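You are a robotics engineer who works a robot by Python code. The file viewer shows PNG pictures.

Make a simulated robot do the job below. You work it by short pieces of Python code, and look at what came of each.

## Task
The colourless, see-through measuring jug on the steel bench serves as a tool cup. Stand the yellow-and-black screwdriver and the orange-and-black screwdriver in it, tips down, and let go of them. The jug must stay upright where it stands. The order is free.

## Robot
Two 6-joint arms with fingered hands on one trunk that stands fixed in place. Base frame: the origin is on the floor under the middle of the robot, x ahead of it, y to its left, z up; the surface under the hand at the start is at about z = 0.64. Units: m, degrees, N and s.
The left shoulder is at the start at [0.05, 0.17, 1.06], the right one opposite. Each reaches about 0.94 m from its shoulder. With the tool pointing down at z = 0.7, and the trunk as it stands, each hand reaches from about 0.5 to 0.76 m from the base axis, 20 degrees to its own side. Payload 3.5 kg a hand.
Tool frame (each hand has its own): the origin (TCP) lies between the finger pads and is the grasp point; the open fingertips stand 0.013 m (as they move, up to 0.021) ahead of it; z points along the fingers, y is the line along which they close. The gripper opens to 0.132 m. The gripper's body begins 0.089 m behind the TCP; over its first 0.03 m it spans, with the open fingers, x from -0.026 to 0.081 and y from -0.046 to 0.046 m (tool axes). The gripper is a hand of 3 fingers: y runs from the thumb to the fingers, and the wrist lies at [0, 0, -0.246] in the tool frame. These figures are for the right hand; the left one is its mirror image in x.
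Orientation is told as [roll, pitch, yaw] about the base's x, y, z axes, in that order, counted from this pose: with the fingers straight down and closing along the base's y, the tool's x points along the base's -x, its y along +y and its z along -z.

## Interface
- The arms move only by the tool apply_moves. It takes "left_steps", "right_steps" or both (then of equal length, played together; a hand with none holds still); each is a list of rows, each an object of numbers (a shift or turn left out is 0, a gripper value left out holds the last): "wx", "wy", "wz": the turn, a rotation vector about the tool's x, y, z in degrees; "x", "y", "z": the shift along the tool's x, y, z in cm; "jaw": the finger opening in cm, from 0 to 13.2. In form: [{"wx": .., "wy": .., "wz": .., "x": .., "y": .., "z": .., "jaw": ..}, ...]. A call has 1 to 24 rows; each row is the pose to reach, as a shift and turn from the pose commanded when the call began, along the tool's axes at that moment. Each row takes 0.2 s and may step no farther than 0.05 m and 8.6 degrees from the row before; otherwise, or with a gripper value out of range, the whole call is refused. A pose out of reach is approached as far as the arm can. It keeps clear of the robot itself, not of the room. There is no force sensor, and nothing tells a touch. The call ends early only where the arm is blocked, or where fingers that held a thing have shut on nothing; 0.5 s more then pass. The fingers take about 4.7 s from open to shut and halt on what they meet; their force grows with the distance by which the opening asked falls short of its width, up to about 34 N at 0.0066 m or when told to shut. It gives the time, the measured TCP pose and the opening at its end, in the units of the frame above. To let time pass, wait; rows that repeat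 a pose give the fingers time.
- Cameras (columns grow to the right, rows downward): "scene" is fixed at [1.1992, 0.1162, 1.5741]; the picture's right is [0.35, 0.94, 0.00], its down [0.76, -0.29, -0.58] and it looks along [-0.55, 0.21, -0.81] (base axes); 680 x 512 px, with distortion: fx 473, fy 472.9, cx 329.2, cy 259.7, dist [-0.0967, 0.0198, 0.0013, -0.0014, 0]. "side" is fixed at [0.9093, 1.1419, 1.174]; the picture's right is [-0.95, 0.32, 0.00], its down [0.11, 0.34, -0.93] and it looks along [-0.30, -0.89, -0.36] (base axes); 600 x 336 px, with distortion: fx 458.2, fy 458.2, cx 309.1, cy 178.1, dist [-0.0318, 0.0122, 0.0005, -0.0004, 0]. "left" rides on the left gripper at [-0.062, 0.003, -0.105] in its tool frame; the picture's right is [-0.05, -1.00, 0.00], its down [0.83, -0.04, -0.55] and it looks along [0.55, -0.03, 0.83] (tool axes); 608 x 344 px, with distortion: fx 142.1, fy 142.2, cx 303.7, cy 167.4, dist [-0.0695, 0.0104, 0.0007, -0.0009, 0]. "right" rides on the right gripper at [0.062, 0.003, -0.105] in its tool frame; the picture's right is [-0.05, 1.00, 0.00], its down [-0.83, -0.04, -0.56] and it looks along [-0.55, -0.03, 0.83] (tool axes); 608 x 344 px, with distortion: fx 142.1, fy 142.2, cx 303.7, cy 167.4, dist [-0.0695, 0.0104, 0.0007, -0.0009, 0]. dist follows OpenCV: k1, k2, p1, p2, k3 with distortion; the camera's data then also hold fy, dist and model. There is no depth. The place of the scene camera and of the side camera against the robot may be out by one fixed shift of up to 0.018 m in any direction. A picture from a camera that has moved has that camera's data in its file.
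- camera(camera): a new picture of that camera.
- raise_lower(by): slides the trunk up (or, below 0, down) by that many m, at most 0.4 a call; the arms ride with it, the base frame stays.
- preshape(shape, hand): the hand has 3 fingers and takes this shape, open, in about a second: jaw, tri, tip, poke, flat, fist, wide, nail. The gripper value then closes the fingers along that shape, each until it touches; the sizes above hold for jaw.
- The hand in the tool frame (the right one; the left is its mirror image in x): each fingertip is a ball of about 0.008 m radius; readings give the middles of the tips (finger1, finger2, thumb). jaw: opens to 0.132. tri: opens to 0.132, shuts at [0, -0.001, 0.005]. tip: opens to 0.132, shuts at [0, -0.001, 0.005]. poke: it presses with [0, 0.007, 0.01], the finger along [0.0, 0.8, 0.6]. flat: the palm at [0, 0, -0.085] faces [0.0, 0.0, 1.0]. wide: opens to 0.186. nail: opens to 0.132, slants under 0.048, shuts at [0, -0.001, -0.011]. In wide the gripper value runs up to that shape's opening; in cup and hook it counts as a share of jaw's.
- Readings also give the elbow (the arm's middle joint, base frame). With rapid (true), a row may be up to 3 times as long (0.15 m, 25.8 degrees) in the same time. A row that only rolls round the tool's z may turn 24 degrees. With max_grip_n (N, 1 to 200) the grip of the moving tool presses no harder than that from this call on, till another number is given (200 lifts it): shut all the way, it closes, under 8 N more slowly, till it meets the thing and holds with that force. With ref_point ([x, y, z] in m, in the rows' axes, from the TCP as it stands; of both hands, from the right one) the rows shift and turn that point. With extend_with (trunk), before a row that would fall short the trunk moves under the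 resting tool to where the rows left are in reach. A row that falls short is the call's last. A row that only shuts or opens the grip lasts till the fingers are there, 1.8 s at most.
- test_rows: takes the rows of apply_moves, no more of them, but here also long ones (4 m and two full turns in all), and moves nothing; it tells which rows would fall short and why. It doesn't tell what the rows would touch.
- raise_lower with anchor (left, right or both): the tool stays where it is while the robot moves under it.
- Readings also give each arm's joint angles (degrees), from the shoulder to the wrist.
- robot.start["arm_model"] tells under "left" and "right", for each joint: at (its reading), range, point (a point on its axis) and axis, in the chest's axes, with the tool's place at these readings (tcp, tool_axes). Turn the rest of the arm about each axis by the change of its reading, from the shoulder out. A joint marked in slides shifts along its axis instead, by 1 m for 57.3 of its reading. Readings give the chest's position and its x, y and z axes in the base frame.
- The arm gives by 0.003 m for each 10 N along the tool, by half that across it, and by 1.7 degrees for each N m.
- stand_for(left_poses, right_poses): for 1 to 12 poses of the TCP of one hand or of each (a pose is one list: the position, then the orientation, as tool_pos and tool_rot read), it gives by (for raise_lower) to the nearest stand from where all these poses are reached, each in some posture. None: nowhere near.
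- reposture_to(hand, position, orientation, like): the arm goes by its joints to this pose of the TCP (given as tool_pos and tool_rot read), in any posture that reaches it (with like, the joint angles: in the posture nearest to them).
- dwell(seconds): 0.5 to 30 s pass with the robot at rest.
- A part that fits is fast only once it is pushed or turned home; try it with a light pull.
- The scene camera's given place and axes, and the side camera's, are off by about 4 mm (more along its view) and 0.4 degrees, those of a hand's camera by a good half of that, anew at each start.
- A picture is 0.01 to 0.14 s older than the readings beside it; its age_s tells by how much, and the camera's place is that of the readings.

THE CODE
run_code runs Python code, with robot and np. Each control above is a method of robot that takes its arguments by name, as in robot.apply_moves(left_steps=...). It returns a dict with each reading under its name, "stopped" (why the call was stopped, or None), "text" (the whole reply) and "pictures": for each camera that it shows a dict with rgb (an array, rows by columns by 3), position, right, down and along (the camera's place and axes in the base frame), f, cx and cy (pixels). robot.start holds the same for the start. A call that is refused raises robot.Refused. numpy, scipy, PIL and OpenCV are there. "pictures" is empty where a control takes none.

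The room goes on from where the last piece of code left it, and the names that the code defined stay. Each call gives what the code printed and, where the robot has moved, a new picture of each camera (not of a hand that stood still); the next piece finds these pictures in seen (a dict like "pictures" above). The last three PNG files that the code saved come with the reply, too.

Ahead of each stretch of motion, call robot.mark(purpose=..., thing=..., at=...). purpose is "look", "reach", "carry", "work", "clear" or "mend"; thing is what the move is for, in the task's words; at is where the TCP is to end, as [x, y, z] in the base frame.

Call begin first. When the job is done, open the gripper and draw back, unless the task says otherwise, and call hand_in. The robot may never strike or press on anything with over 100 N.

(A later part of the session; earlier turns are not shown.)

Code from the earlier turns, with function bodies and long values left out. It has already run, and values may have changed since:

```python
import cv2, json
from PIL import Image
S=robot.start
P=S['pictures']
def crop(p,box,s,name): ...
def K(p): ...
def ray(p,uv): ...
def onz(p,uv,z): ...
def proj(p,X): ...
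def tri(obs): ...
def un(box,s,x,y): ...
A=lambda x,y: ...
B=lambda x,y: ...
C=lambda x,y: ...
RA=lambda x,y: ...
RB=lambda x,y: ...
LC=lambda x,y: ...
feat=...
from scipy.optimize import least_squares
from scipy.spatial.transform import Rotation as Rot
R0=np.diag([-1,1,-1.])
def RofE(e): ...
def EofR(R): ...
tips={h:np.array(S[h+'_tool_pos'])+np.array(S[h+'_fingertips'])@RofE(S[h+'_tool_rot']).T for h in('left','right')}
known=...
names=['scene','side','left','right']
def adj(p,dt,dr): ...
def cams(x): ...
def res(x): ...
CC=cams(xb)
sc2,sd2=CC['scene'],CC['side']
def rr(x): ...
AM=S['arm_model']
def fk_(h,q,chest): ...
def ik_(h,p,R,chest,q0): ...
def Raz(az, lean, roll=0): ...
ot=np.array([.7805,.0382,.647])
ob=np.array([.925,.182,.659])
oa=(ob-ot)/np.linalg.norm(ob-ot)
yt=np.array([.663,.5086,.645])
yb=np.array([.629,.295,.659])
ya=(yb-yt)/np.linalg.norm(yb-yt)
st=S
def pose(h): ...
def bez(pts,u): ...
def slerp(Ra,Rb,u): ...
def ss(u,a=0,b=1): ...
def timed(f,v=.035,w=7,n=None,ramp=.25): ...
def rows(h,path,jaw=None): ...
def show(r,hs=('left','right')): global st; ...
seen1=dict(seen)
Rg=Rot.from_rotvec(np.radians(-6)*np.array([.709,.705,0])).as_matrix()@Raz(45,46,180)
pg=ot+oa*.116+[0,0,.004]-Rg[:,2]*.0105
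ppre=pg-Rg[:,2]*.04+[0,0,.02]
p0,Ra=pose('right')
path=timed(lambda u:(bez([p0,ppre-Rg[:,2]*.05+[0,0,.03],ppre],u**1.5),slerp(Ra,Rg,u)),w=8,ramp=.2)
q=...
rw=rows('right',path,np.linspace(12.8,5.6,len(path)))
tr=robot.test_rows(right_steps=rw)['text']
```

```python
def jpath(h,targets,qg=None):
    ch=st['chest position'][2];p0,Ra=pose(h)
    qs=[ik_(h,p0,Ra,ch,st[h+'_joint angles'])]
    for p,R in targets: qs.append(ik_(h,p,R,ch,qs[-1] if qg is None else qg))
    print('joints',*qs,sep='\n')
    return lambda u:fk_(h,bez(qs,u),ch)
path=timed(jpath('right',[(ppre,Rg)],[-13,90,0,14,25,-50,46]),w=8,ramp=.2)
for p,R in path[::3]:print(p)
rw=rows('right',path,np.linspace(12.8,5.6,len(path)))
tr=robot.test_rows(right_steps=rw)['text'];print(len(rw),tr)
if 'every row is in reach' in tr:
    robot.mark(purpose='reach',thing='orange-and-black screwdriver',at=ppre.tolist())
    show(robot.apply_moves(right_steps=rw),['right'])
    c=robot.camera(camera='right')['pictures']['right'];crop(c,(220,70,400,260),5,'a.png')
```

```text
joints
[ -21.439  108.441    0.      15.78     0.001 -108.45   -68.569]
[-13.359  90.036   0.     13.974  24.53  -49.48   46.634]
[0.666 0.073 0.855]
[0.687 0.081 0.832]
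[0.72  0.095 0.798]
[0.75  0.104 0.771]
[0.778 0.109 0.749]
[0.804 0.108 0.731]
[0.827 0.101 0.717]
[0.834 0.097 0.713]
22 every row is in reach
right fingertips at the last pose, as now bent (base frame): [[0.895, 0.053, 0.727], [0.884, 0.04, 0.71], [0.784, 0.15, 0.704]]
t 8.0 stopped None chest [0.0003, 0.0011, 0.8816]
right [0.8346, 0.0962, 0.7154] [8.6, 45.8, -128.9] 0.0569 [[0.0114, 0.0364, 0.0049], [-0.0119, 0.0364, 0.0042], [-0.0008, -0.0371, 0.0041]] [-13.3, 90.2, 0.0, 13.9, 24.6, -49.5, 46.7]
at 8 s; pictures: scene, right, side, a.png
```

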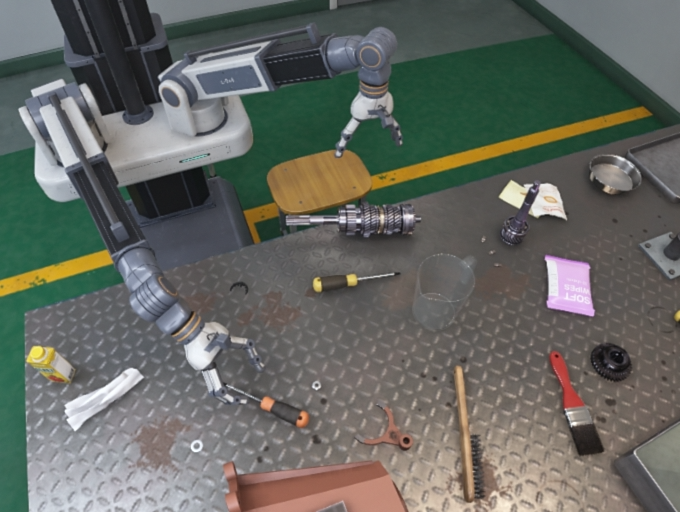

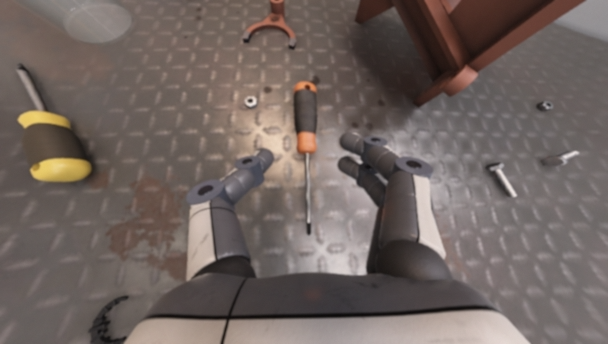

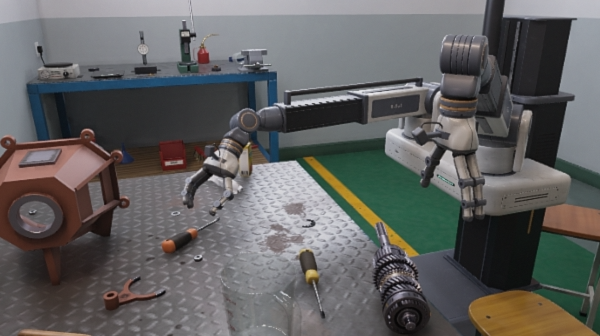

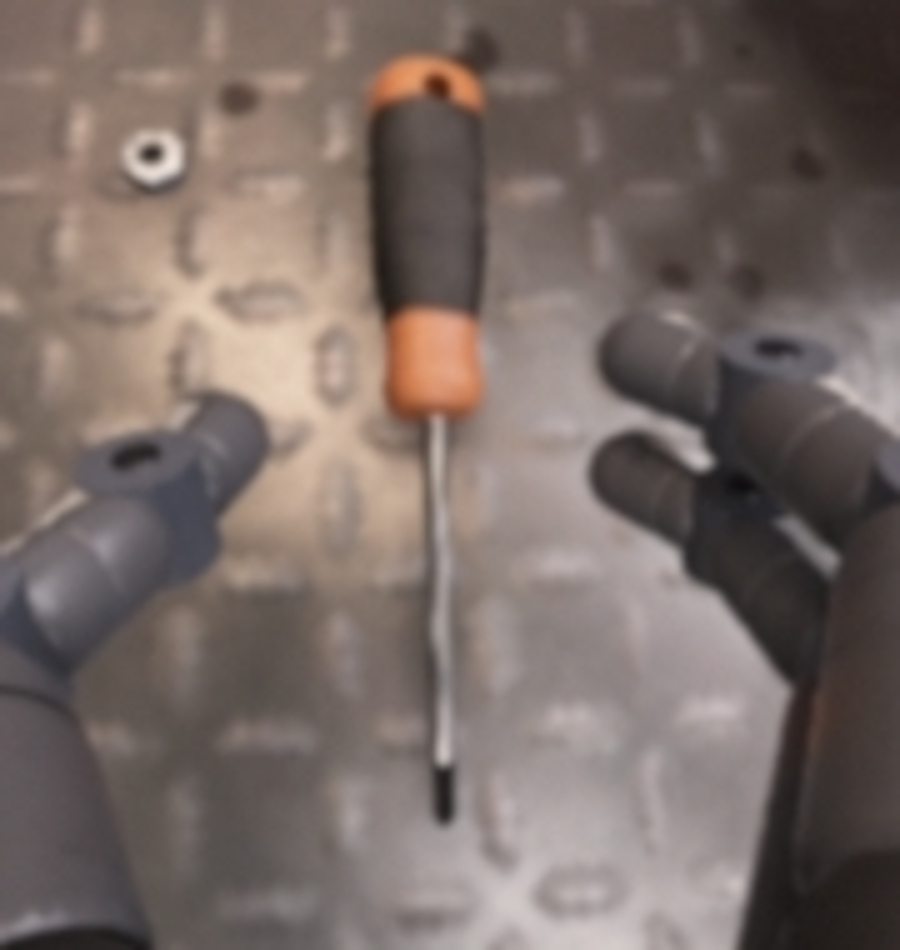

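```python
c2=c;D=lambda x,y:un((220,70),5,x,y)
p0,Ra=pose('right')
print('cam in tool',Ra.T@(c2['position']-p0))
T=p0+np.array(st['right_fingertips'])@Ra.T
print('tips px',(proj(c2,T)-[220,70]+.5)*5-.5)
np.set_printoptions(precision=4)
for k,uv in dict(otip=D(445,826),nut=D(153,153)).items():
    print(k,tri([(c2,uv)]+[(CC[n],u) for n,u in feat[k].items()]),tri([(c2,uv),(P['right'],feat[k]['right'])]))
print('neck',onz(c2,D(436,420),.653),'collar',onz(c2,D(434,362),.655),'cap',onz(c2,D(428,98),.659),'mid',onz(c2,D(428,220),.657))
print('w collar',np.linalg.norm(onz(c2,D(386,380),.655)-onz(c2,D(484,380),.655)),'w mid',np.linalg.norm(onz(c2,D(371,200),.657)-onz(c2,D(486,200),.657)))
def ortho(p,z,x0,x1,y0,y1,r=.001):
    xs=np.arange(x0,x1,r);ys=np.arange(y0,y1,r);X,Y=np.meshgrid(xs,ys,indexing='ij')
    uv=proj(p,np.stack([X.ravel(),Y.ravel(),np.full(X.size,z)],1)).reshape(*X.shape,2).astype(np.float32)
    return cv2.remap(np.asarray(p['rgb']).astype(np.uint8),uv[...,0],uv[...,1],cv2.INTER_CUBIC)
def hp(im):
    g=im.astype(np.float32).mean(2);g=cv2.GaussianBlur(g,(0,0),1.5)-cv2.GaussianBlur(g,(0,0),8);return (g-g.mean())/g.std()
def hc(im):
    g=im.astype(np.float32);g=(g[...,0]-g[...,1])/g.mean(2);g=cv2.GaussianBlur(g,(0,0),1.5)-cv2.GaussianBlur(g,(0,0),12);return (g-g.mean())/g.std()
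zs=np.arange(.630,.655,.001)
for nm,o in(('start',P['right']),('low',seen1['right']),('scene',sc2),('side',sd2)):
    for box,f in(((.83,.93,.19,.28),hp),((.62,.75,.12,.28),hc),((.55,.62,.11,.19),hp)):
        v=[(f(ortho(c2,z,*box))*f(ortho(o,z,*box))).mean() for z in zs];print(nm,box,zs[np.argmax(v)].round(3),round(max(v),2))
Image.fromarray(np.hstack([ortho(o,.641,.55,1.0,0,.62) for o in(c2,seen1['right'],sc2)])).save('a.png')
```

```text
cam in tool [ 0.061  0.002 -0.103]
tips px [[641.    368.503]
 [627.101 487.815]
 [215.59  453.444]]
otip (array([0.7819, 0.0376, 0.646 ]), [0.0042263327816800195, 0.0020173130211008426, 0.0008375990765934686, 0.00210476169680787]) (array([0.7844, 0.0343, 0.6302]), [0.0003873730707663666, 0.0003873730707664015])
nut (array([0.8581, 0.2232, 0.649 ]), [0.004680886639240164, 0.001545047704358987, 0.0025335193609891784, 0.0015247474395466687]) (array([0.8601, 0.2239, 0.6471]), [0.003572109734157514, 0.0035721097341579636])
neck [0.8589 0.1086 0.653 ] collar [0.8699 0.1196 0.655 ] cap [0.9281 0.1759 0.659 ] mid [0.8992 0.1491 0.657 ]
w collar 0.0259997967154445 w mid 0.0324028563504718
start (0.83, 0.93, 0.19, 0.28) 0.63 -0.01
start (0.62, 0.75, 0.12, 0.28) 0.635 0.59
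start (0.55, 0.62, 0.11, 0.19) 0.635 0.53
low (0.83, 0.93, 0.19, 0.28) 0.63 0.25
low (0.62, 0.75, 0.12, 0.28) 0.636 0.77
low (0.55, 0.62, 0.11, 0.19) 0.637 0.59
scene (0.83, 0.93, 0.19, 0.28) 0.655 0.24
scene (0.62, 0.75, 0.12, 0.28) 0.641 0.64
scene (0.55, 0.62, 0.11, 0.19) 0.634 0.46
side (0.83, 0.93, 0.19, 0.28) 0.631 0.05
side (0.62, 0.75, 0.12, 0.28) 0.641 0.56
side (0.55, 0.62, 0.11, 0.19) 0.641 0.53
at 8 s; pictures: a.png
```

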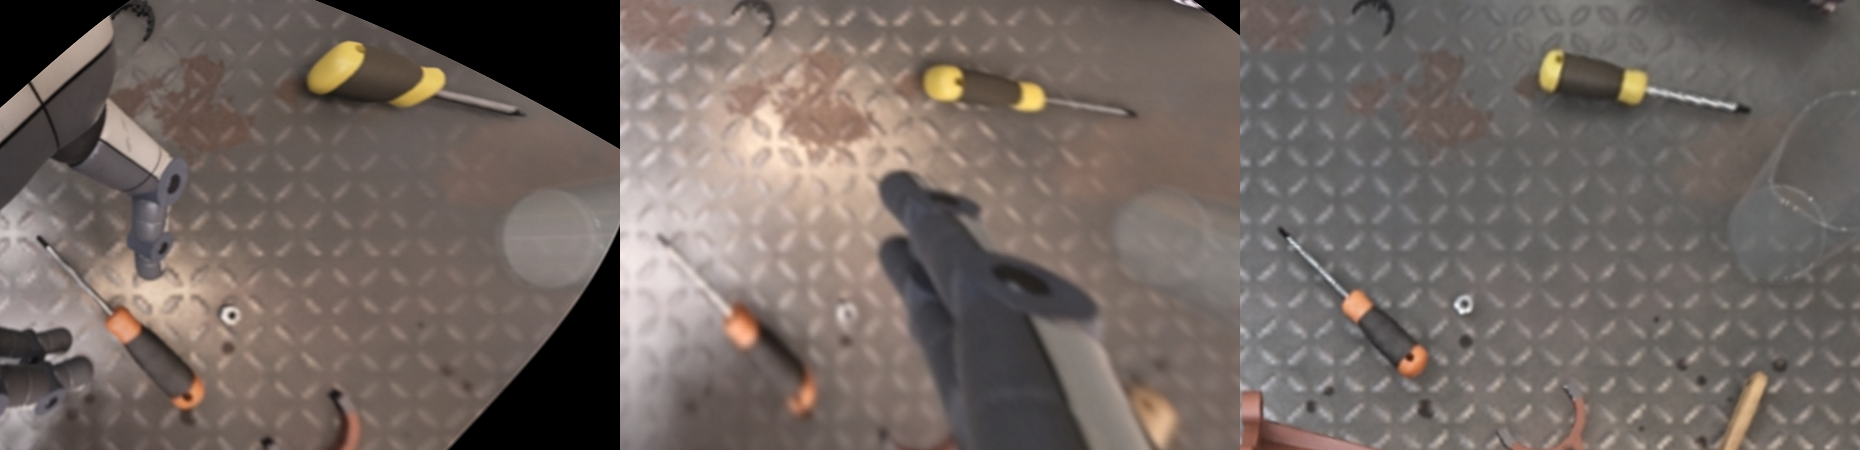

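```python
def tp(r,h): return np.array(r[h+'_tool_pos']),RofE(r[h+'_tool_rot'])
views={'scene':('scene',P['scene']),'side':('side',P['side']),'right':('right',P['right']),'left':('left',P['left']),'r1':('right',seen1['right']),'l1':('left',seen1['left']),'r2':('right',c2)}
def cadj(p,x):
    M=np.stack([p['right'],p['down'],p['along']],1);q=dict(p);q['position']=np.array(p['position'])+M@x[:3]
    M2=M@Rot.from_rotvec(x[3:]).as_matrix();q['right'],q['down'],q['along']=M2.T;return q
crop(seen1['right'],(190,110,430,210),6,'a.png');crop(seen1['left'],(180,120,420,220),6,'b.png');crop(c2,(0,0,160,200),6,'c.png')
```

```text
at 8 s; pictures: a.png, b.png, c.png
```

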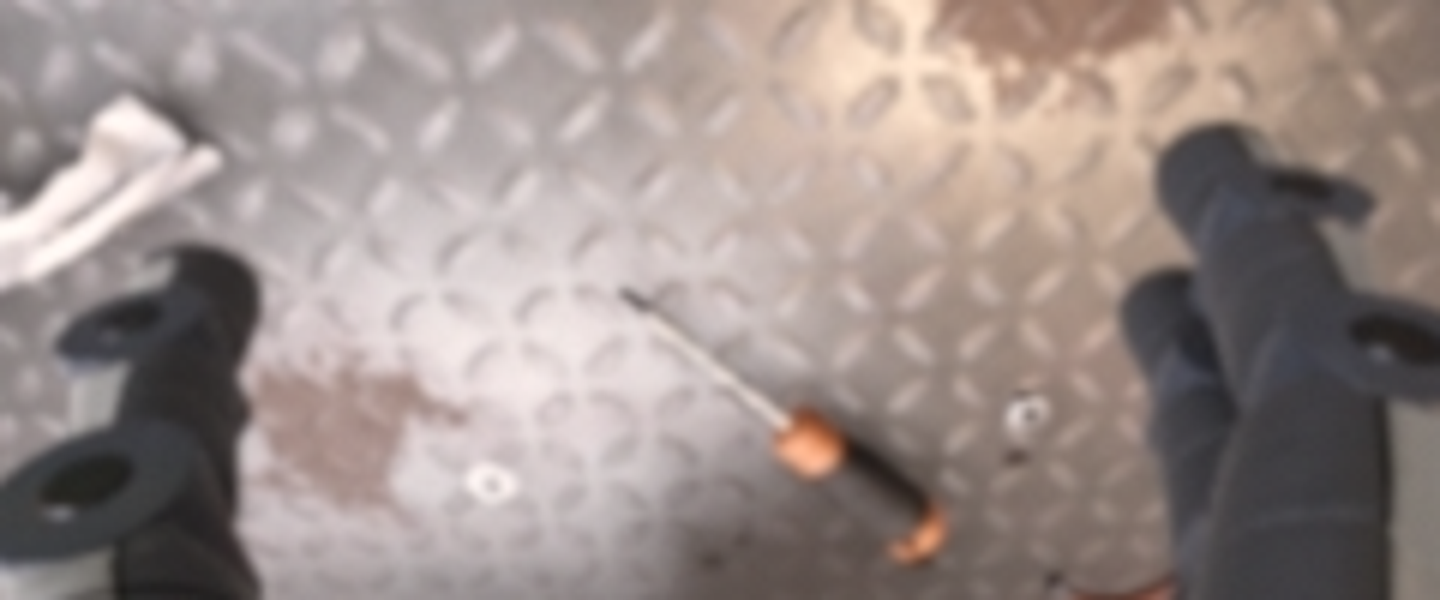

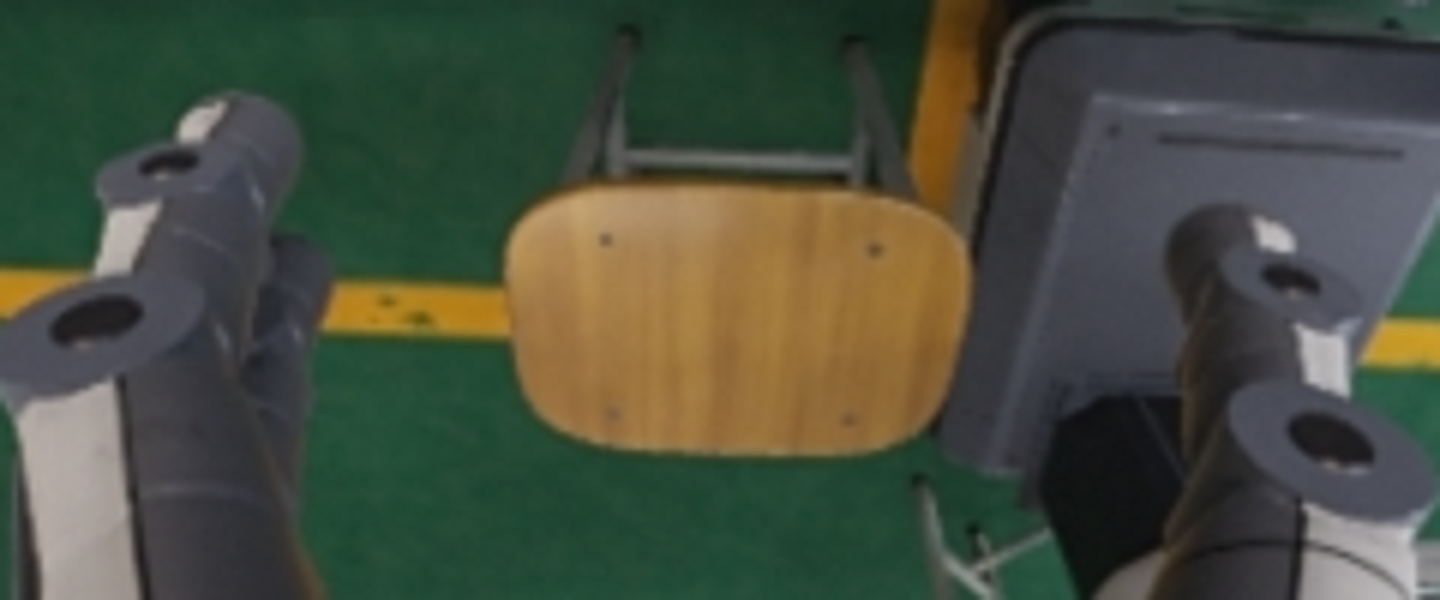

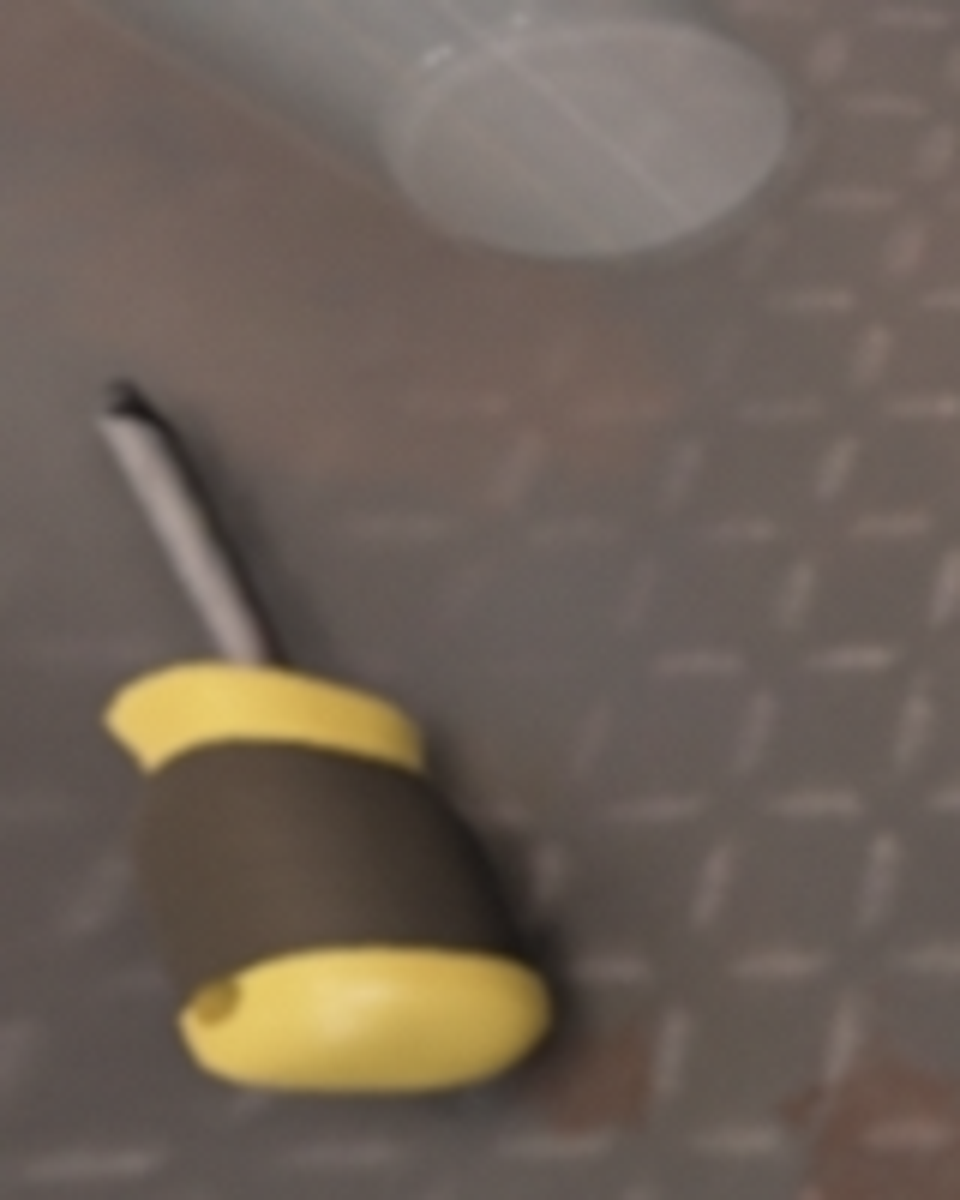

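```python
E=lambda x,y:un((190,110),6,x,y);F=lambda x,y:un((180,120),6,x,y);G=lambda x,y:un((0,0),6,x,y)
feat['ytip']['r2']=G(120,388);feat['yhole']['r2']=G(213,1000)
feat['otip'].update(r2=D(445,824),r1=E(622,290));feat['nut'].update(r2=D(153,153),r1=E(1028,415));feat['washer']['r1']=E(491,484)
feat['ohole']=dict(scene=B(599,406),side=C(137,249),r2=D(436,86))
feat['ocollar']=dict(scene=B(405,323),side=C(260,217),r2=D(434,366),r1=E(809,443),right=RB(392,347))
feat['s1']=dict(scene=B(740,306),side=C(212,365),r2=D(238,98),r1=E(1017,458),right=RB(598,373))
feat['s2']=dict(scene=B(396,591),side=C(87,239),r2=D(675,273))
feat['s3']=dict(scene=B(698,538),side=C(51,346),r2=D(478,48))
feat.pop('clipA',None)
known2=known+[('r2',T[0],D(648,357)),('r2',T[1],D(631,472)),('r2',T[2],D(225,435)),
('right',tips['right'][0],E(1213,177)),('right',tips['right'][1],E(1168,317)),('right',tips['right'][2],E(207,296)),
('left',tips['left'][0],F(247,145)),('left',tips['left'][1],F(288,280)),('left',tips['left'][2],F(1220,254))]
for n,X,uv in known2[-9:]:print(n,proj(views[n][1],X)[0]-uv)
def BA():
    global CX,V,ZT,FX
    fk=list(feat);vn=[v for v in views if v not in('scene','side')];o1=25;o2=o1+6*len(vn)
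    def cams(x):
        c={v:cadj(p,x[6*names.index(n):6*names.index(n)+6]) for v,(n,p) in views.items()}
        for i,v in enumerate(vn):c[v]=cadj(c[v],x[o1+6*i:o1+6*i+6])
        return c
    def res(x):
        c=cams(x);r=[]
        for i in range(4): r+=list(x[6*i:6*i+3]/(.009 if i<2 else .0025))+list(x[6*i+3:6*i+6]/np.radians(.4 if i<2 else .25))
        r+=list(((c['scene']['position']-P['scene']['position'])-(c['side']['position']-P['side']['position']))/.006)
        for i in range(len(vn)): r+=list(x[o1+6*i:o1+6*i+3]/.0008)+list(x[o1+6*i+3:o1+6*i+6]/np.radians(.1))
        for n,X,uv in known2: r+=list((proj(c[n],X)[0]-uv)/1.0)
        for j,k in enumerate(fk):
            X=x[o2+3*j:o2+3+3*j]
            for n,uv in feat[k].items(): r+=list((proj(c[n],X)[0]-uv)/(1 if k=='ocollar' else .5))
            if k[0]=='s':r.append((X[2]-x[24])/.0002)
            if k=='washer':r.append((X[2]-.0015-x[24])/.001)
        return np.array(r)
    x0=np.r_[np.zeros(24),.64,np.zeros(6*len(vn)),np.concatenate([tri([(views[c][1],uv) for c,uv in feat[k].items()])[0] for k in fk])]
    so=least_squares(res,x0,x_scale=.003,loss='soft_l1');x=so.x
    sdv=np.sqrt(np.diag(np.linalg.inv(so.jac.T@so.jac)))
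    CX={n:x[6*i:6*i+6] for i,n in enumerate(names)};V=cams(x);ZT=x[24];FX={k:x[o2+3*j:o2+3+3*j] for j,k in enumerate(fk)}
    print(so.cost,len(so.fun)-len(x),'table',ZT,sdv[24]);print(CX);print(x[o1:o2].reshape(-1,6))
    for k in fk:print(k,FX[k])
BA()
v=V['r2'];zc=FX['ocollar'][2]
print('neck',onz(v,D(436,420),zc),'waist',onz(v,D(432,318),zc),'cap',onz(v,D(428,98),zc+.005),'butt',onz(v,D(427,54),zc+.008))
print('jug base',[onz(v,G(*q),ZT+.002) for q in[(385,135),(590,258),(790,125),(610,20)]])
```

```text
r2 [-1.4     2.3006]
r2 [-0.7798  3.163 ]
r2 [-1.882   3.6888]
right [-0.8674  2.7465]
right [0.2167 3.7643]
right [-1.1378  3.9883]
left [-4.8154 -5.7862]
left [-4.2849 -3.7274]
left [ 3.1322 -2.4446]
19.67450284205404 101 table 0.6431360674032948 0.0013977225199190923
{'scene': array([ 0.006 , -0.0071, -0.0158,  0.0011,  0.0011,  0.0019]), 'side': array([ 0.0024, -0.0037, -0.0042, -0.0026,  0.0002,  0.002 ]), 'left': array([-0.0004, -0.0027, -0.0058, -0.0007, -0.0014,  0.0064]), 'right': array([-0.0008,  0.0022, -0.0003, -0.0032,  0.0001,  0.0016])}
[[ 0.0002  0.0003  0.0001 -0.001   0.0004  0.    ]
 [-0.     -0.0002 -0.0002 -0.0001 -0.0002  0.0006]
 [ 0.     -0.0003  0.0001  0.0006  0.     -0.0001]
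 [ 0.      0.     -0.     -0.     -0.      0.    ]
 [-0.0003  0.0001 -0.0002 -0.0001 -0.0004  0.0003]]
ytip [0.6662 0.5084 0.6466]
yneck [0.6494 0.4018 0.6551]
yhole [0.6314 0.3122 0.6736]
otip [0.7836 0.0375 0.6487]
nut [0.8597 0.2224 0.6501]
washer [ 0.8937 -0.039   0.6448]
ohole [0.919  0.1671 0.6741]
ocollar [0.8646 0.117  0.6578]
s1 [0.8939 0.2247 0.6431]
s2 [0.944  0.0879 0.6432]
s3 [0.9623 0.1851 0.6431]
neck [0.8545 0.1066 0.6578] waist [0.8747 0.1266 0.6578] cap [0.9222 0.1722 0.6628] butt [0.9311 0.1811 0.6658]
jug base [array([0.7466, 0.5623, 0.6451]), array([0.7598, 0.4985, 0.6451]), array([0.8259, 0.5107, 0.6451]), array([0.8122, 0.5753, 0.6451])]
at 8 s; pictures: none, as the robot has not moved
```

```python
mid=np.array([.8675,.120,.6595])
for az,L,ph in[(45,46,6),(44,48,7),(42,47,7),(41,47,7),(43,49,8),(44,50,8)]:
    R=Rot.from_rotvec(np.radians(-ph)*np.array([.717,.697,0])).as_matrix()@Raz(az,L,180)
    p=mid-R[:,2]*.0045
    print(az,L,ph,ik_('right',p,R,.8816,st['right_joint angles']),robot.test_rows(right_steps=rows('right',[(p,R)]))['text'])
```

```text
45 46 6 [-14.4739  85.9593   0.      16.0806  25.1518 -45.3631  45.7224] right hand would fall short: row 1 (row 1: joint 3 at its end (1 is at the shoulder); short by 0.005 m and 0.0 degrees; no clear posture reaches the last pose from here; it does with the tool turned by [6.0, -26.0, -13.0] degrees about the base axes; with extend_with the robot looks for a place from which the rows are in reach)
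right fingertips at the last pose, as now bent (base frame): [[0.898, 0.101, 0.67], [0.888, 0.088, 0.653], [0.841, 0.145, 0.655]]
44 48 7 [-14.6158  85.3332   0.      15.6616  25.8803 -42.3247  45.0569] every row is in reach
right fingertips at the last pose, as now bent (base frame): [[0.898, 0.101, 0.671], [0.888, 0.088, 0.654], [0.842, 0.146, 0.654]]
42 47 7 [-15.2286  85.5292   0.      15.6162  22.6    -41.9835  49.3044] every row is in reach
right fingertips at the last pose, as now bent (base frame): [[0.897, 0.1, 0.671], [0.886, 0.087, 0.654], [0.843, 0.147, 0.654]]
41 47 7 [-15.4655  85.488    0.      15.5379  21.5462 -41.3876  50.9226] every row is in reach
right fingertips at the last pose, as now bent (base frame): [[0.897, 0.099, 0.671], [0.886, 0.087, 0.654], [0.843, 0.147, 0.654]]
43 49 8 [-14.9138  84.9573   0.      15.3785  25.3452 -40.1449  45.4614] every row is in reach
right fingertips at the last pose, as now bent (base frame): [[0.897, 0.1, 0.672], [0.887, 0.088, 0.654], [0.842, 0.146, 0.654]]
44 50 8 [-14.5242  84.7168   0.      15.3546  27.7902 -39.9549  42.6208] every row is in reach
right fingertips at the last pose, as now bent (base frame): [[0.897, 0.1, 0.672], [0.888, 0.088, 0.654], [0.842, 0.146, 0.654]]
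at 8 s; pictures: scene, side
```

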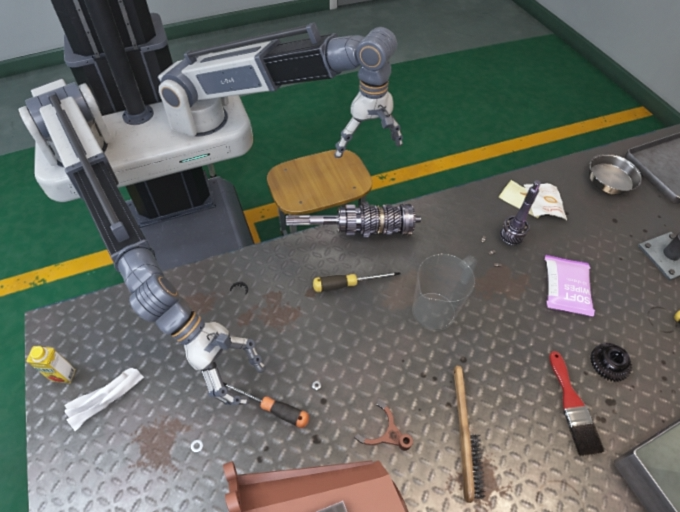

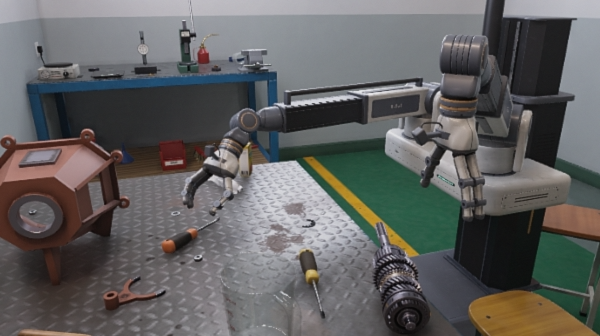

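```python
mid=np.array([.8675,.120,.659])
Rg=Rot.from_rotvec(np.radians(-7)*np.array([.717,.697,0])).as_matrix()@Raz(42,47,180);pg=mid-Rg[:,2]*.0045
p0,Ra=pose('right')
path=timed(lambda u:(bez([p0,pg],u),slerp(Ra,Rg,u)),v=.014)
rw=rows('right',path,np.linspace(5.6,4.2,len(path)))
robot.mark(purpose='reach',thing='orange-and-black screwdriver',at=pg.tolist())
show(robot.apply_moves(right_steps=rw),['right']);print(pg)
c3=robot.camera(camera='right')['pictures']['right'];crop(c3,(220,70,400,260),5,'a.png')
if st['stopped'] is None and np.linalg.norm(pose('right')[0]-pg)<.0025:
    show(robot.apply_moves(right_steps=[{'jaw':0}],max_grip_n=25),['right'])
    c4=robot.camera(camera='right')['pictures']['right'];crop(c4,(220,70,400,260),5,'b.png')
crop(robot.camera(camera='side')['pictures']['side'],(140,180,250,275),8,'c.png')
```

```text
t 9.9 stopped None chest [0.0004, 0.0011, 0.8816]
right [0.863, 0.1186, 0.6608] [10.3, 46.9, -130.2] 0.0401 [[0.0121, 0.027, 0.0056], [-0.0125, 0.0273, 0.0043], [0.0, -0.0285, 0.0029]] [-15.2, 85.4, 0.0, 15.6, 22.9, -41.9, 48.8]
[0.8648 0.1181 0.662 ]
t 11.8 stopped None chest [0.0003, 0.0011, 0.8816]
right [0.8632, 0.1183, 0.6613] [10.4, 46.9, -130.2] 0.0175 [[0.0115, 0.0141, 0.0049], [-0.012, 0.02, 0.0039], [0.0003, -0.0183, 0.0045]] [-15.2, 85.5, 0.0, 15.6, 23.0, -41.8, 48.8]
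at 12 s; pictures: scene, right, side, a.png, b.png, c.png
```

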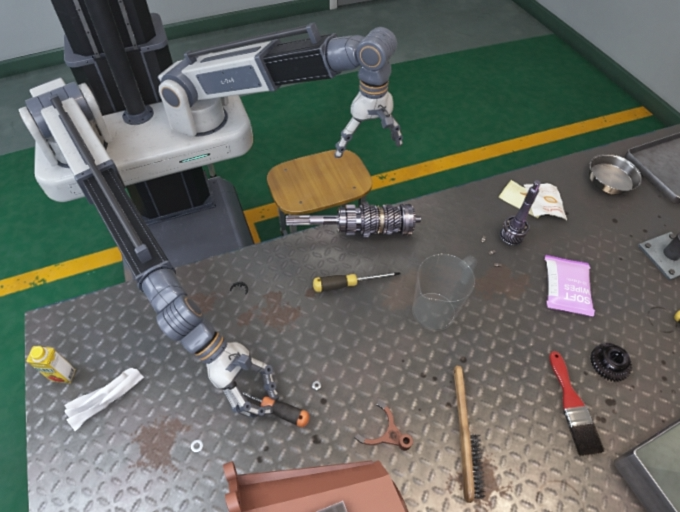

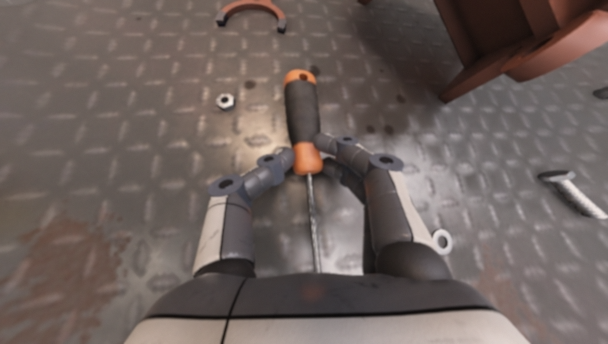

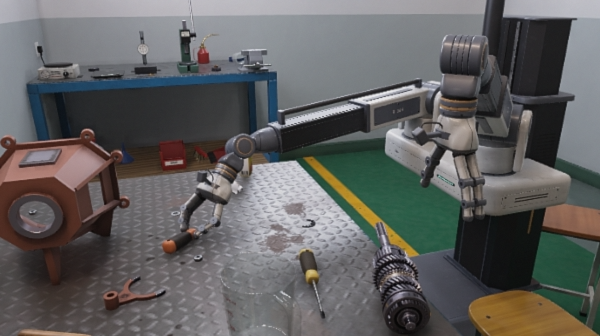

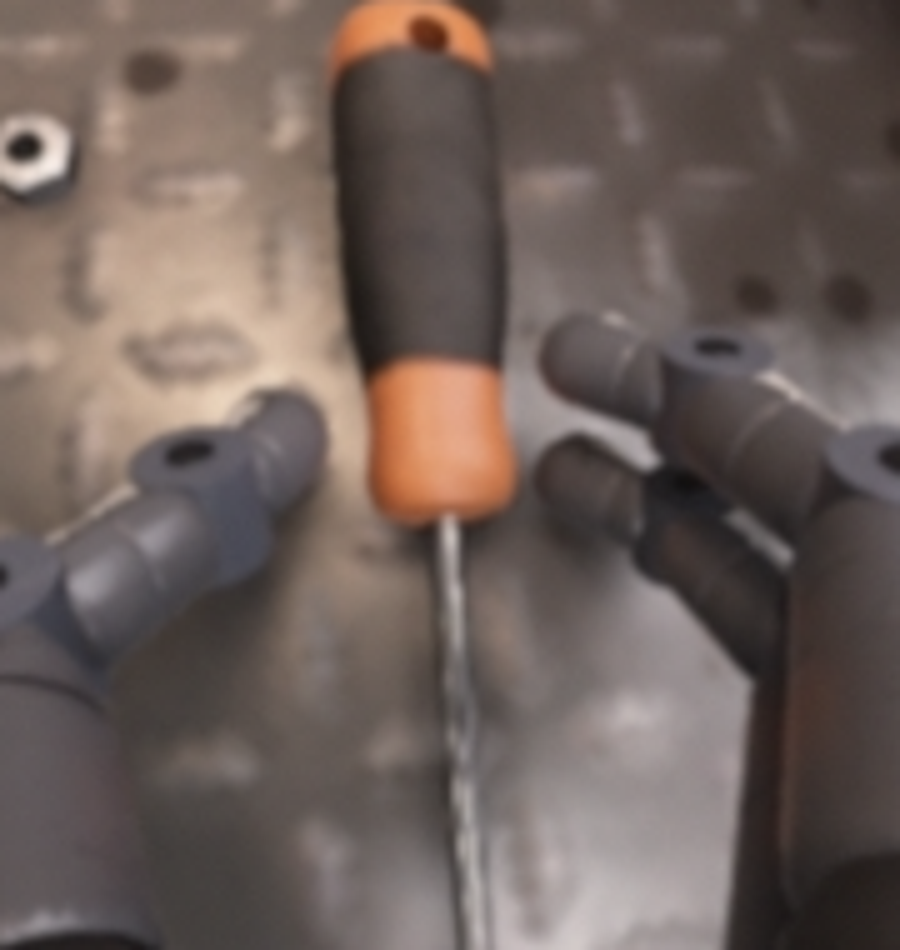

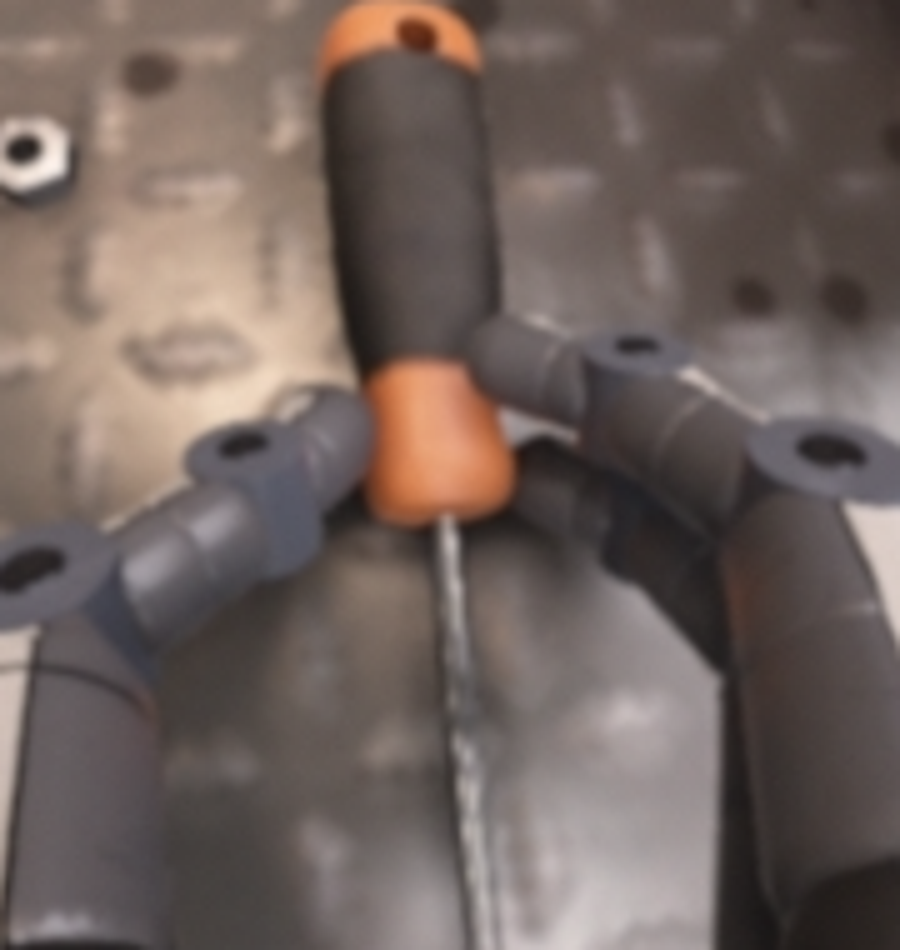

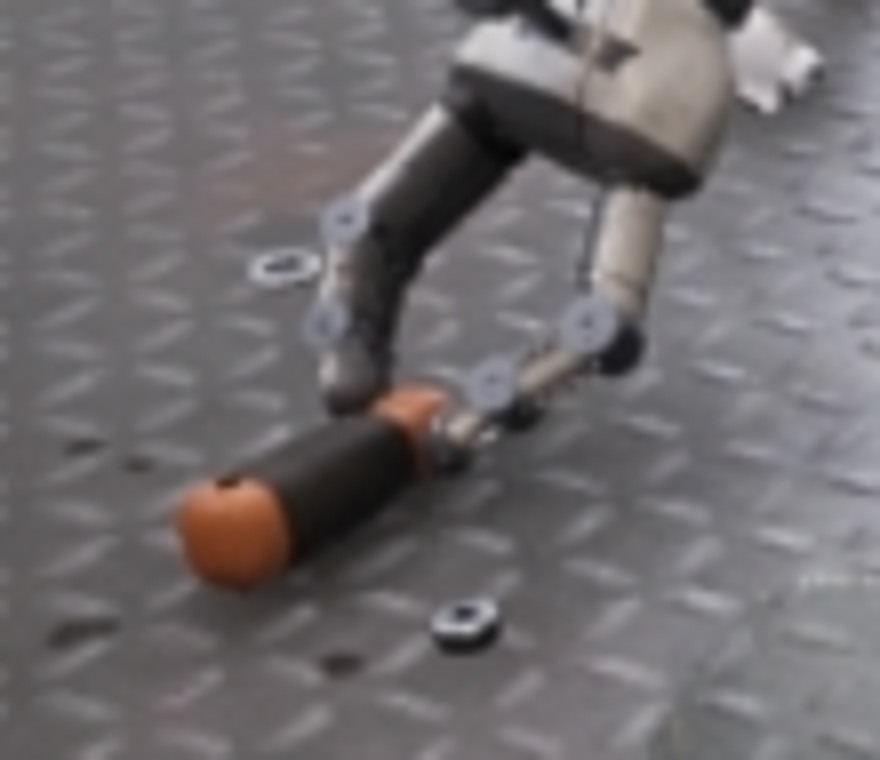

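```python
p0,Ra=pose('right')
b0=np.array([.707,.707,.07]);b0/=np.linalg.norm(b0)
bT=Ra.T@b0;cT=Ra.T@(np.array([.8643,.1173,.657])-p0);print(bT,cT)
pl=p0+[-.025,.005,.05]
robot.mark(purpose='carry',thing='orange-and-black screwdriver',at=pl.tolist())
path=timed(lambda u:(bez([p0,p0+[-.004,0,.025],pl],u),Ra),v=.015)
show(robot.apply_moves(right_steps=rows('right',path)),['right'])
c5=robot.camera(camera='right')['pictures']['right'];crop(c5,(220,60,400,260),5,'a.png')
crop(robot.camera(camera='side')['pictures']['side'],(140,150,270,275),7,'c.png')
```

```text
[ 0.7302 -0.0403  0.682 ] [-0.0032  0.0009  0.0031]
t 13.5 stopped None chest [0.0004, 0.0011, 0.8816]
right [0.8395, 0.1217, 0.7107] [10.3, 46.9, -130.2] 0.0163 [[0.0115, 0.0141, 0.0049], [-0.012, 0.02, 0.0039], [-0.0001, -0.0165, 0.0033]] [-16.2, 89.6, 0.0, 14.2, 20.4, -45.3, 52.4]
at 13 s; pictures: scene, right, side, a.png, c.png
```

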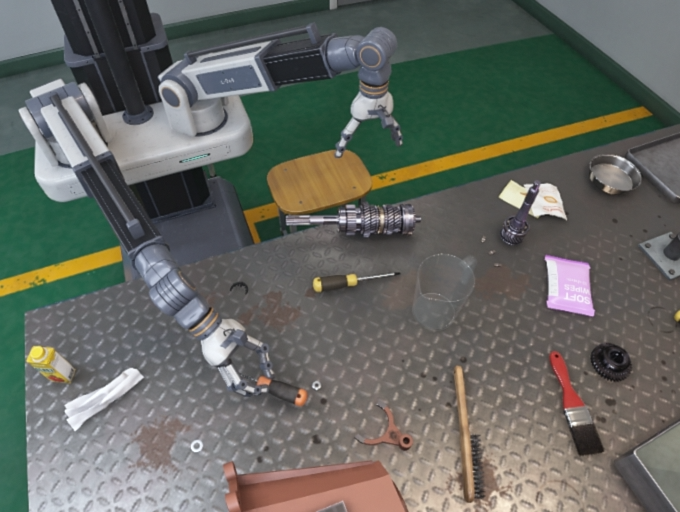

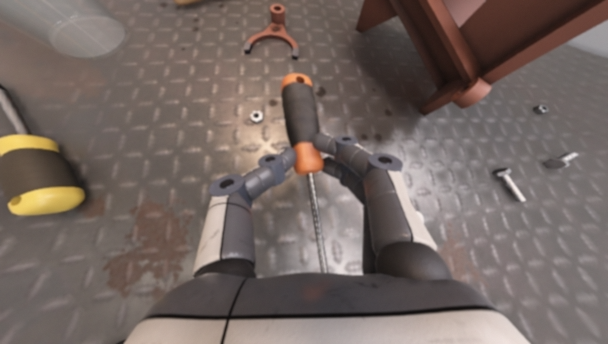

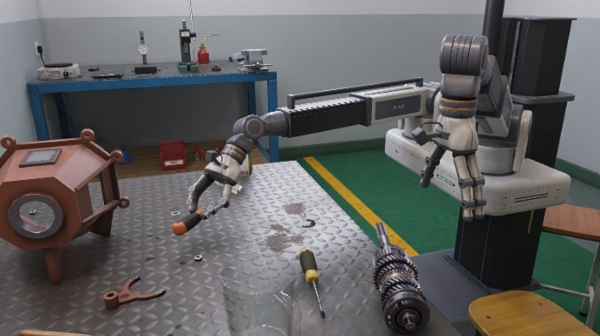

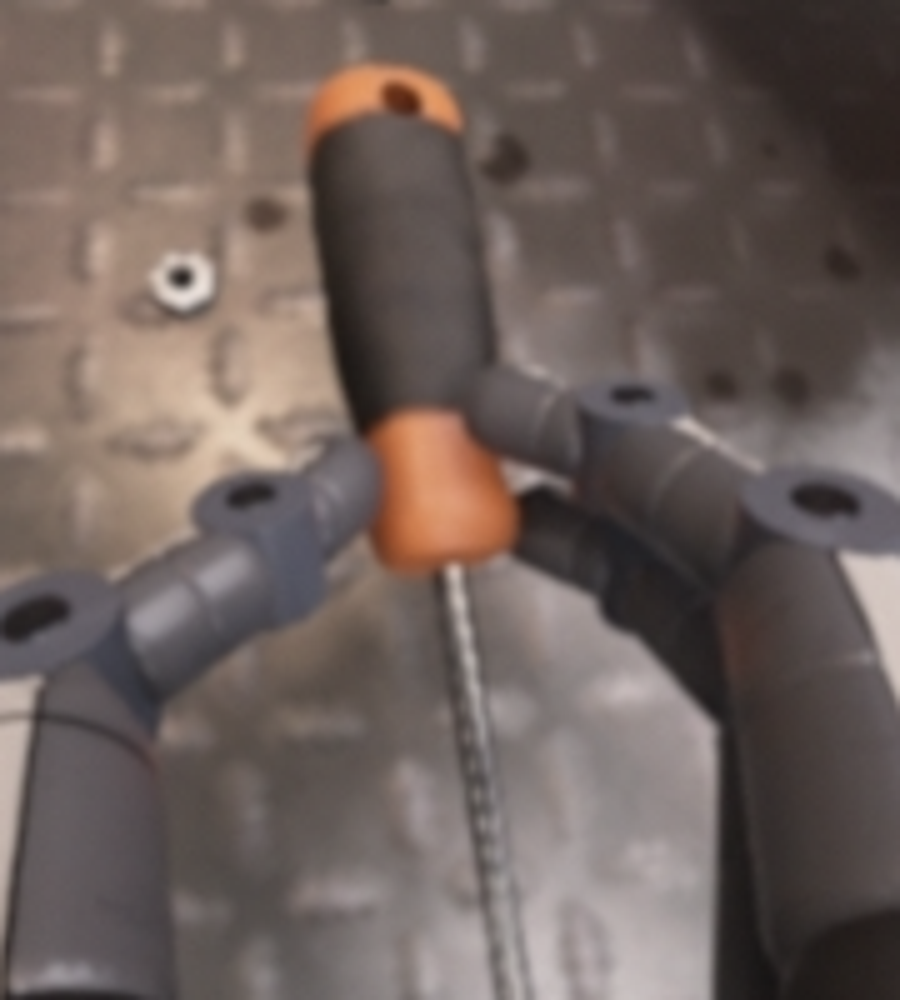

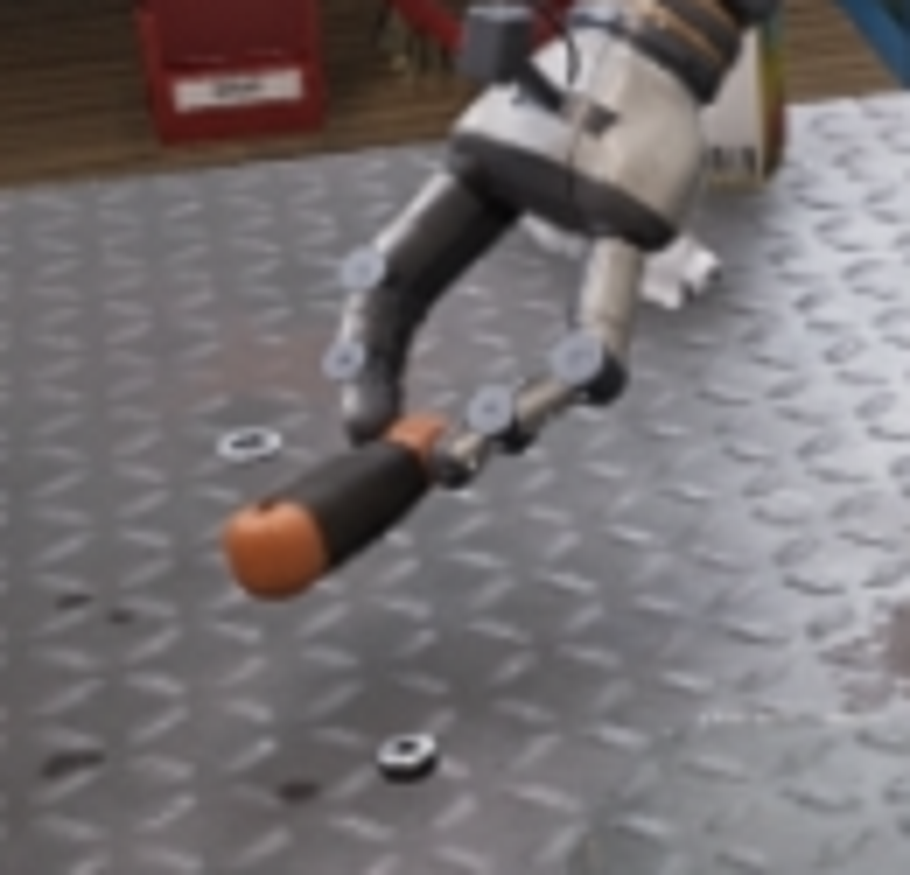

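```python
def cam(n): return cadj(robot.camera(camera=n)['pictures'][n],CX[n])
r5=cadj(c5,CX['right']);SC,SD=V['scene'],V['side']
H=lambda x,y:un((220,60),5,x,y);I=lambda x,y:un((140,150),7,x,y)
hole,e=tri([(r5,H(401,98)),(SD,I(265,506))]);print(hole,e)
cap,e=tri([(r5,H(386,131)),(SD,I(278,546)),(SC,(300.5,397.5))]);print(cap,e)
p0,Ra=pose('right');col=p0+Ra@cT
b=(cap-col);print(np.linalg.norm(b));b/=np.linalg.norm(b);bT=Ra.T@b;print(b,bT)
c6=cam('right');print('diff',np.abs(c6['rgb'][70:180,275:325].astype(float)-c5['rgb'][70:180,275:325]).mean())
def frame(b,y):
    b=b/np.linalg.norm(b);y=y-b*(b@y);y/=np.linalg.norm(y);return np.stack([np.cross(y,b),y,b],1)
def dirv(az,tilt): return np.array([np.cos(np.radians(az))*np.sin(np.radians(tilt)),np.sin(np.radians(az))*np.sin(np.radians(tilt)),np.cos(np.radians(tilt))])
AZ=50
bH=dirv(AZ,24);colH=np.array([.72,.22,.91])
RH=frame(bH,dirv(AZ-90,90))@frame(bT,np.array([0,1.,0])).T;pH=colH-RH@cT
RL=Raz(AZ-5,90-24-28);gL=colH+bH*.066-RL[:,2]*.0045;preL=gL-RL[:,2]*.06+[0,0,.015]
fr=jpath('right',[(pH,RH)],[-20,85,0,8,130,-50,-60]);fl=jpath('left',[(preL,RL)])
print(ik_('left',gL,RL,.8816,st['left_joint angles']))
pr=timed(fr,n=24);plf=timed(fl,n=24)
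for a,b_ in list(zip(pr,plf))[::2]:print(a[0],a[0]+a[1]@(cT-bT*.112),a[0]-a[1][:,2]*.246,'|',b_[0],b_[0]-b_[1][:,2]*.246)
print(robot.test_rows(right_steps=rows('right',pr),left_steps=rows('left',plf))['text'])
```

```text
[0.8929 0.1736 0.7183] [4.633470893489727e-05, 4.6334708934955256e-05]
[0.8926 0.1788 0.7062] [0.0018499539657224548, 0.0021905162883303995, 0.0013660425886434444]
0.07792782814293286
[ 0.667   0.745  -0.0029] [ 0.6809 -0.1027  0.7252]
diff 2.96
joints
[-16.0258  89.4737   0.      14.1585  20.6457 -45.3692  52.0667]
[-23.9513  83.2864   0.       7.8991 145.0332 -36.0226 -46.1036]
joints
[  41.966   113.2547    0.        7.9659    0.0128 -113.3997   48.0421]
[ -6.7829 122.0663   0.      13.4784 -29.0722 -95.4921 131.9846]
[ -3.9092 116.2611   0.      12.9182 -27.6479 -89.1924 132.533 ]
[0.8386 0.1233 0.711 ] [0.7654 0.0385 0.7066] [0.6913 0.0153 0.8758] | [0.4339 0.5132 0.8574] [0.4343 0.5127 1.1034]
[0.8316 0.1357 0.7136] [0.7616 0.0486 0.7059] [0.6873 0.0171 0.8737] | [0.4491 0.5071 0.8627] [0.4488 0.4994 1.1086]
[0.8174 0.1598 0.721 ] [0.7538 0.0688 0.7058] [0.679  0.0207 0.8693] | [0.4785 0.4935 0.8738] [0.4756 0.472  1.1189]
[0.7972 0.1914 0.7366] [0.7427 0.0975 0.709 ] [0.6666 0.0257 0.863 ] | [0.5183 0.4703 0.8907] [0.5089 0.4304 1.1333]
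[0.7772 0.2192 0.7585] [0.7315 0.1257 0.7168] [0.653  0.0308 0.8564] | [0.5567 0.442  0.9094] [0.5378 0.3852 1.148 ]
[0.759  0.2403 0.7849] [0.7211 0.1509 0.7289] [0.6388 0.0357 0.8498] | [0.5917 0.4102 0.9289] [0.561  0.3387 1.1623]
[0.7434 0.2535 0.8144] [0.7119 0.1715 0.7447] [0.6239 0.0404 0.8432] | [0.623  0.3751 0.9492] [0.5787 0.2916 1.1763]
[0.7311 0.2578 0.8447] [0.7042 0.1862 0.7627] [0.6082 0.0448 0.8366] | [0.6505 0.3374 0.9702] [0.5914 0.2443 1.1901]
[0.7226 0.2528 0.8731] [0.6983 0.1936 0.7811] [0.5918 0.0489 0.8301] | [0.6741 0.2974 0.9917] [0.5993 0.1972 1.2036]
[0.7181 0.2396 0.8956] [0.6942 0.1932 0.7964] [0.5754 0.0525 0.8239] | [0.6929 0.2573 1.0128] [0.6027 0.1527 1.2164]
[0.7168 0.2262 0.9072] [0.6919 0.1889 0.8045] [0.5637 0.0548 0.8196] | [0.7039 0.2287 1.0277] [0.6028 0.1222 1.2251]
[0.7167 0.2185 0.9114] [0.6908 0.1856 0.8074] [0.5578 0.0558 0.8176] | [0.7086 0.2143 1.0352] [0.6022 0.1072 1.2294]
every row is in reach
left fingertips at the last pose, as now bent (base frame): [[0.665, 0.272, 1.04], [0.651, 0.258, 1.025], [0.763, 0.159, 1.033]]
right fingertips at the last pose, as now bent (base frame): [[0.729, 0.209, 0.924], [0.738, 0.213, 0.901], [0.708, 0.233, 0.915]]
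at 13 s; pictures: scene, side
```

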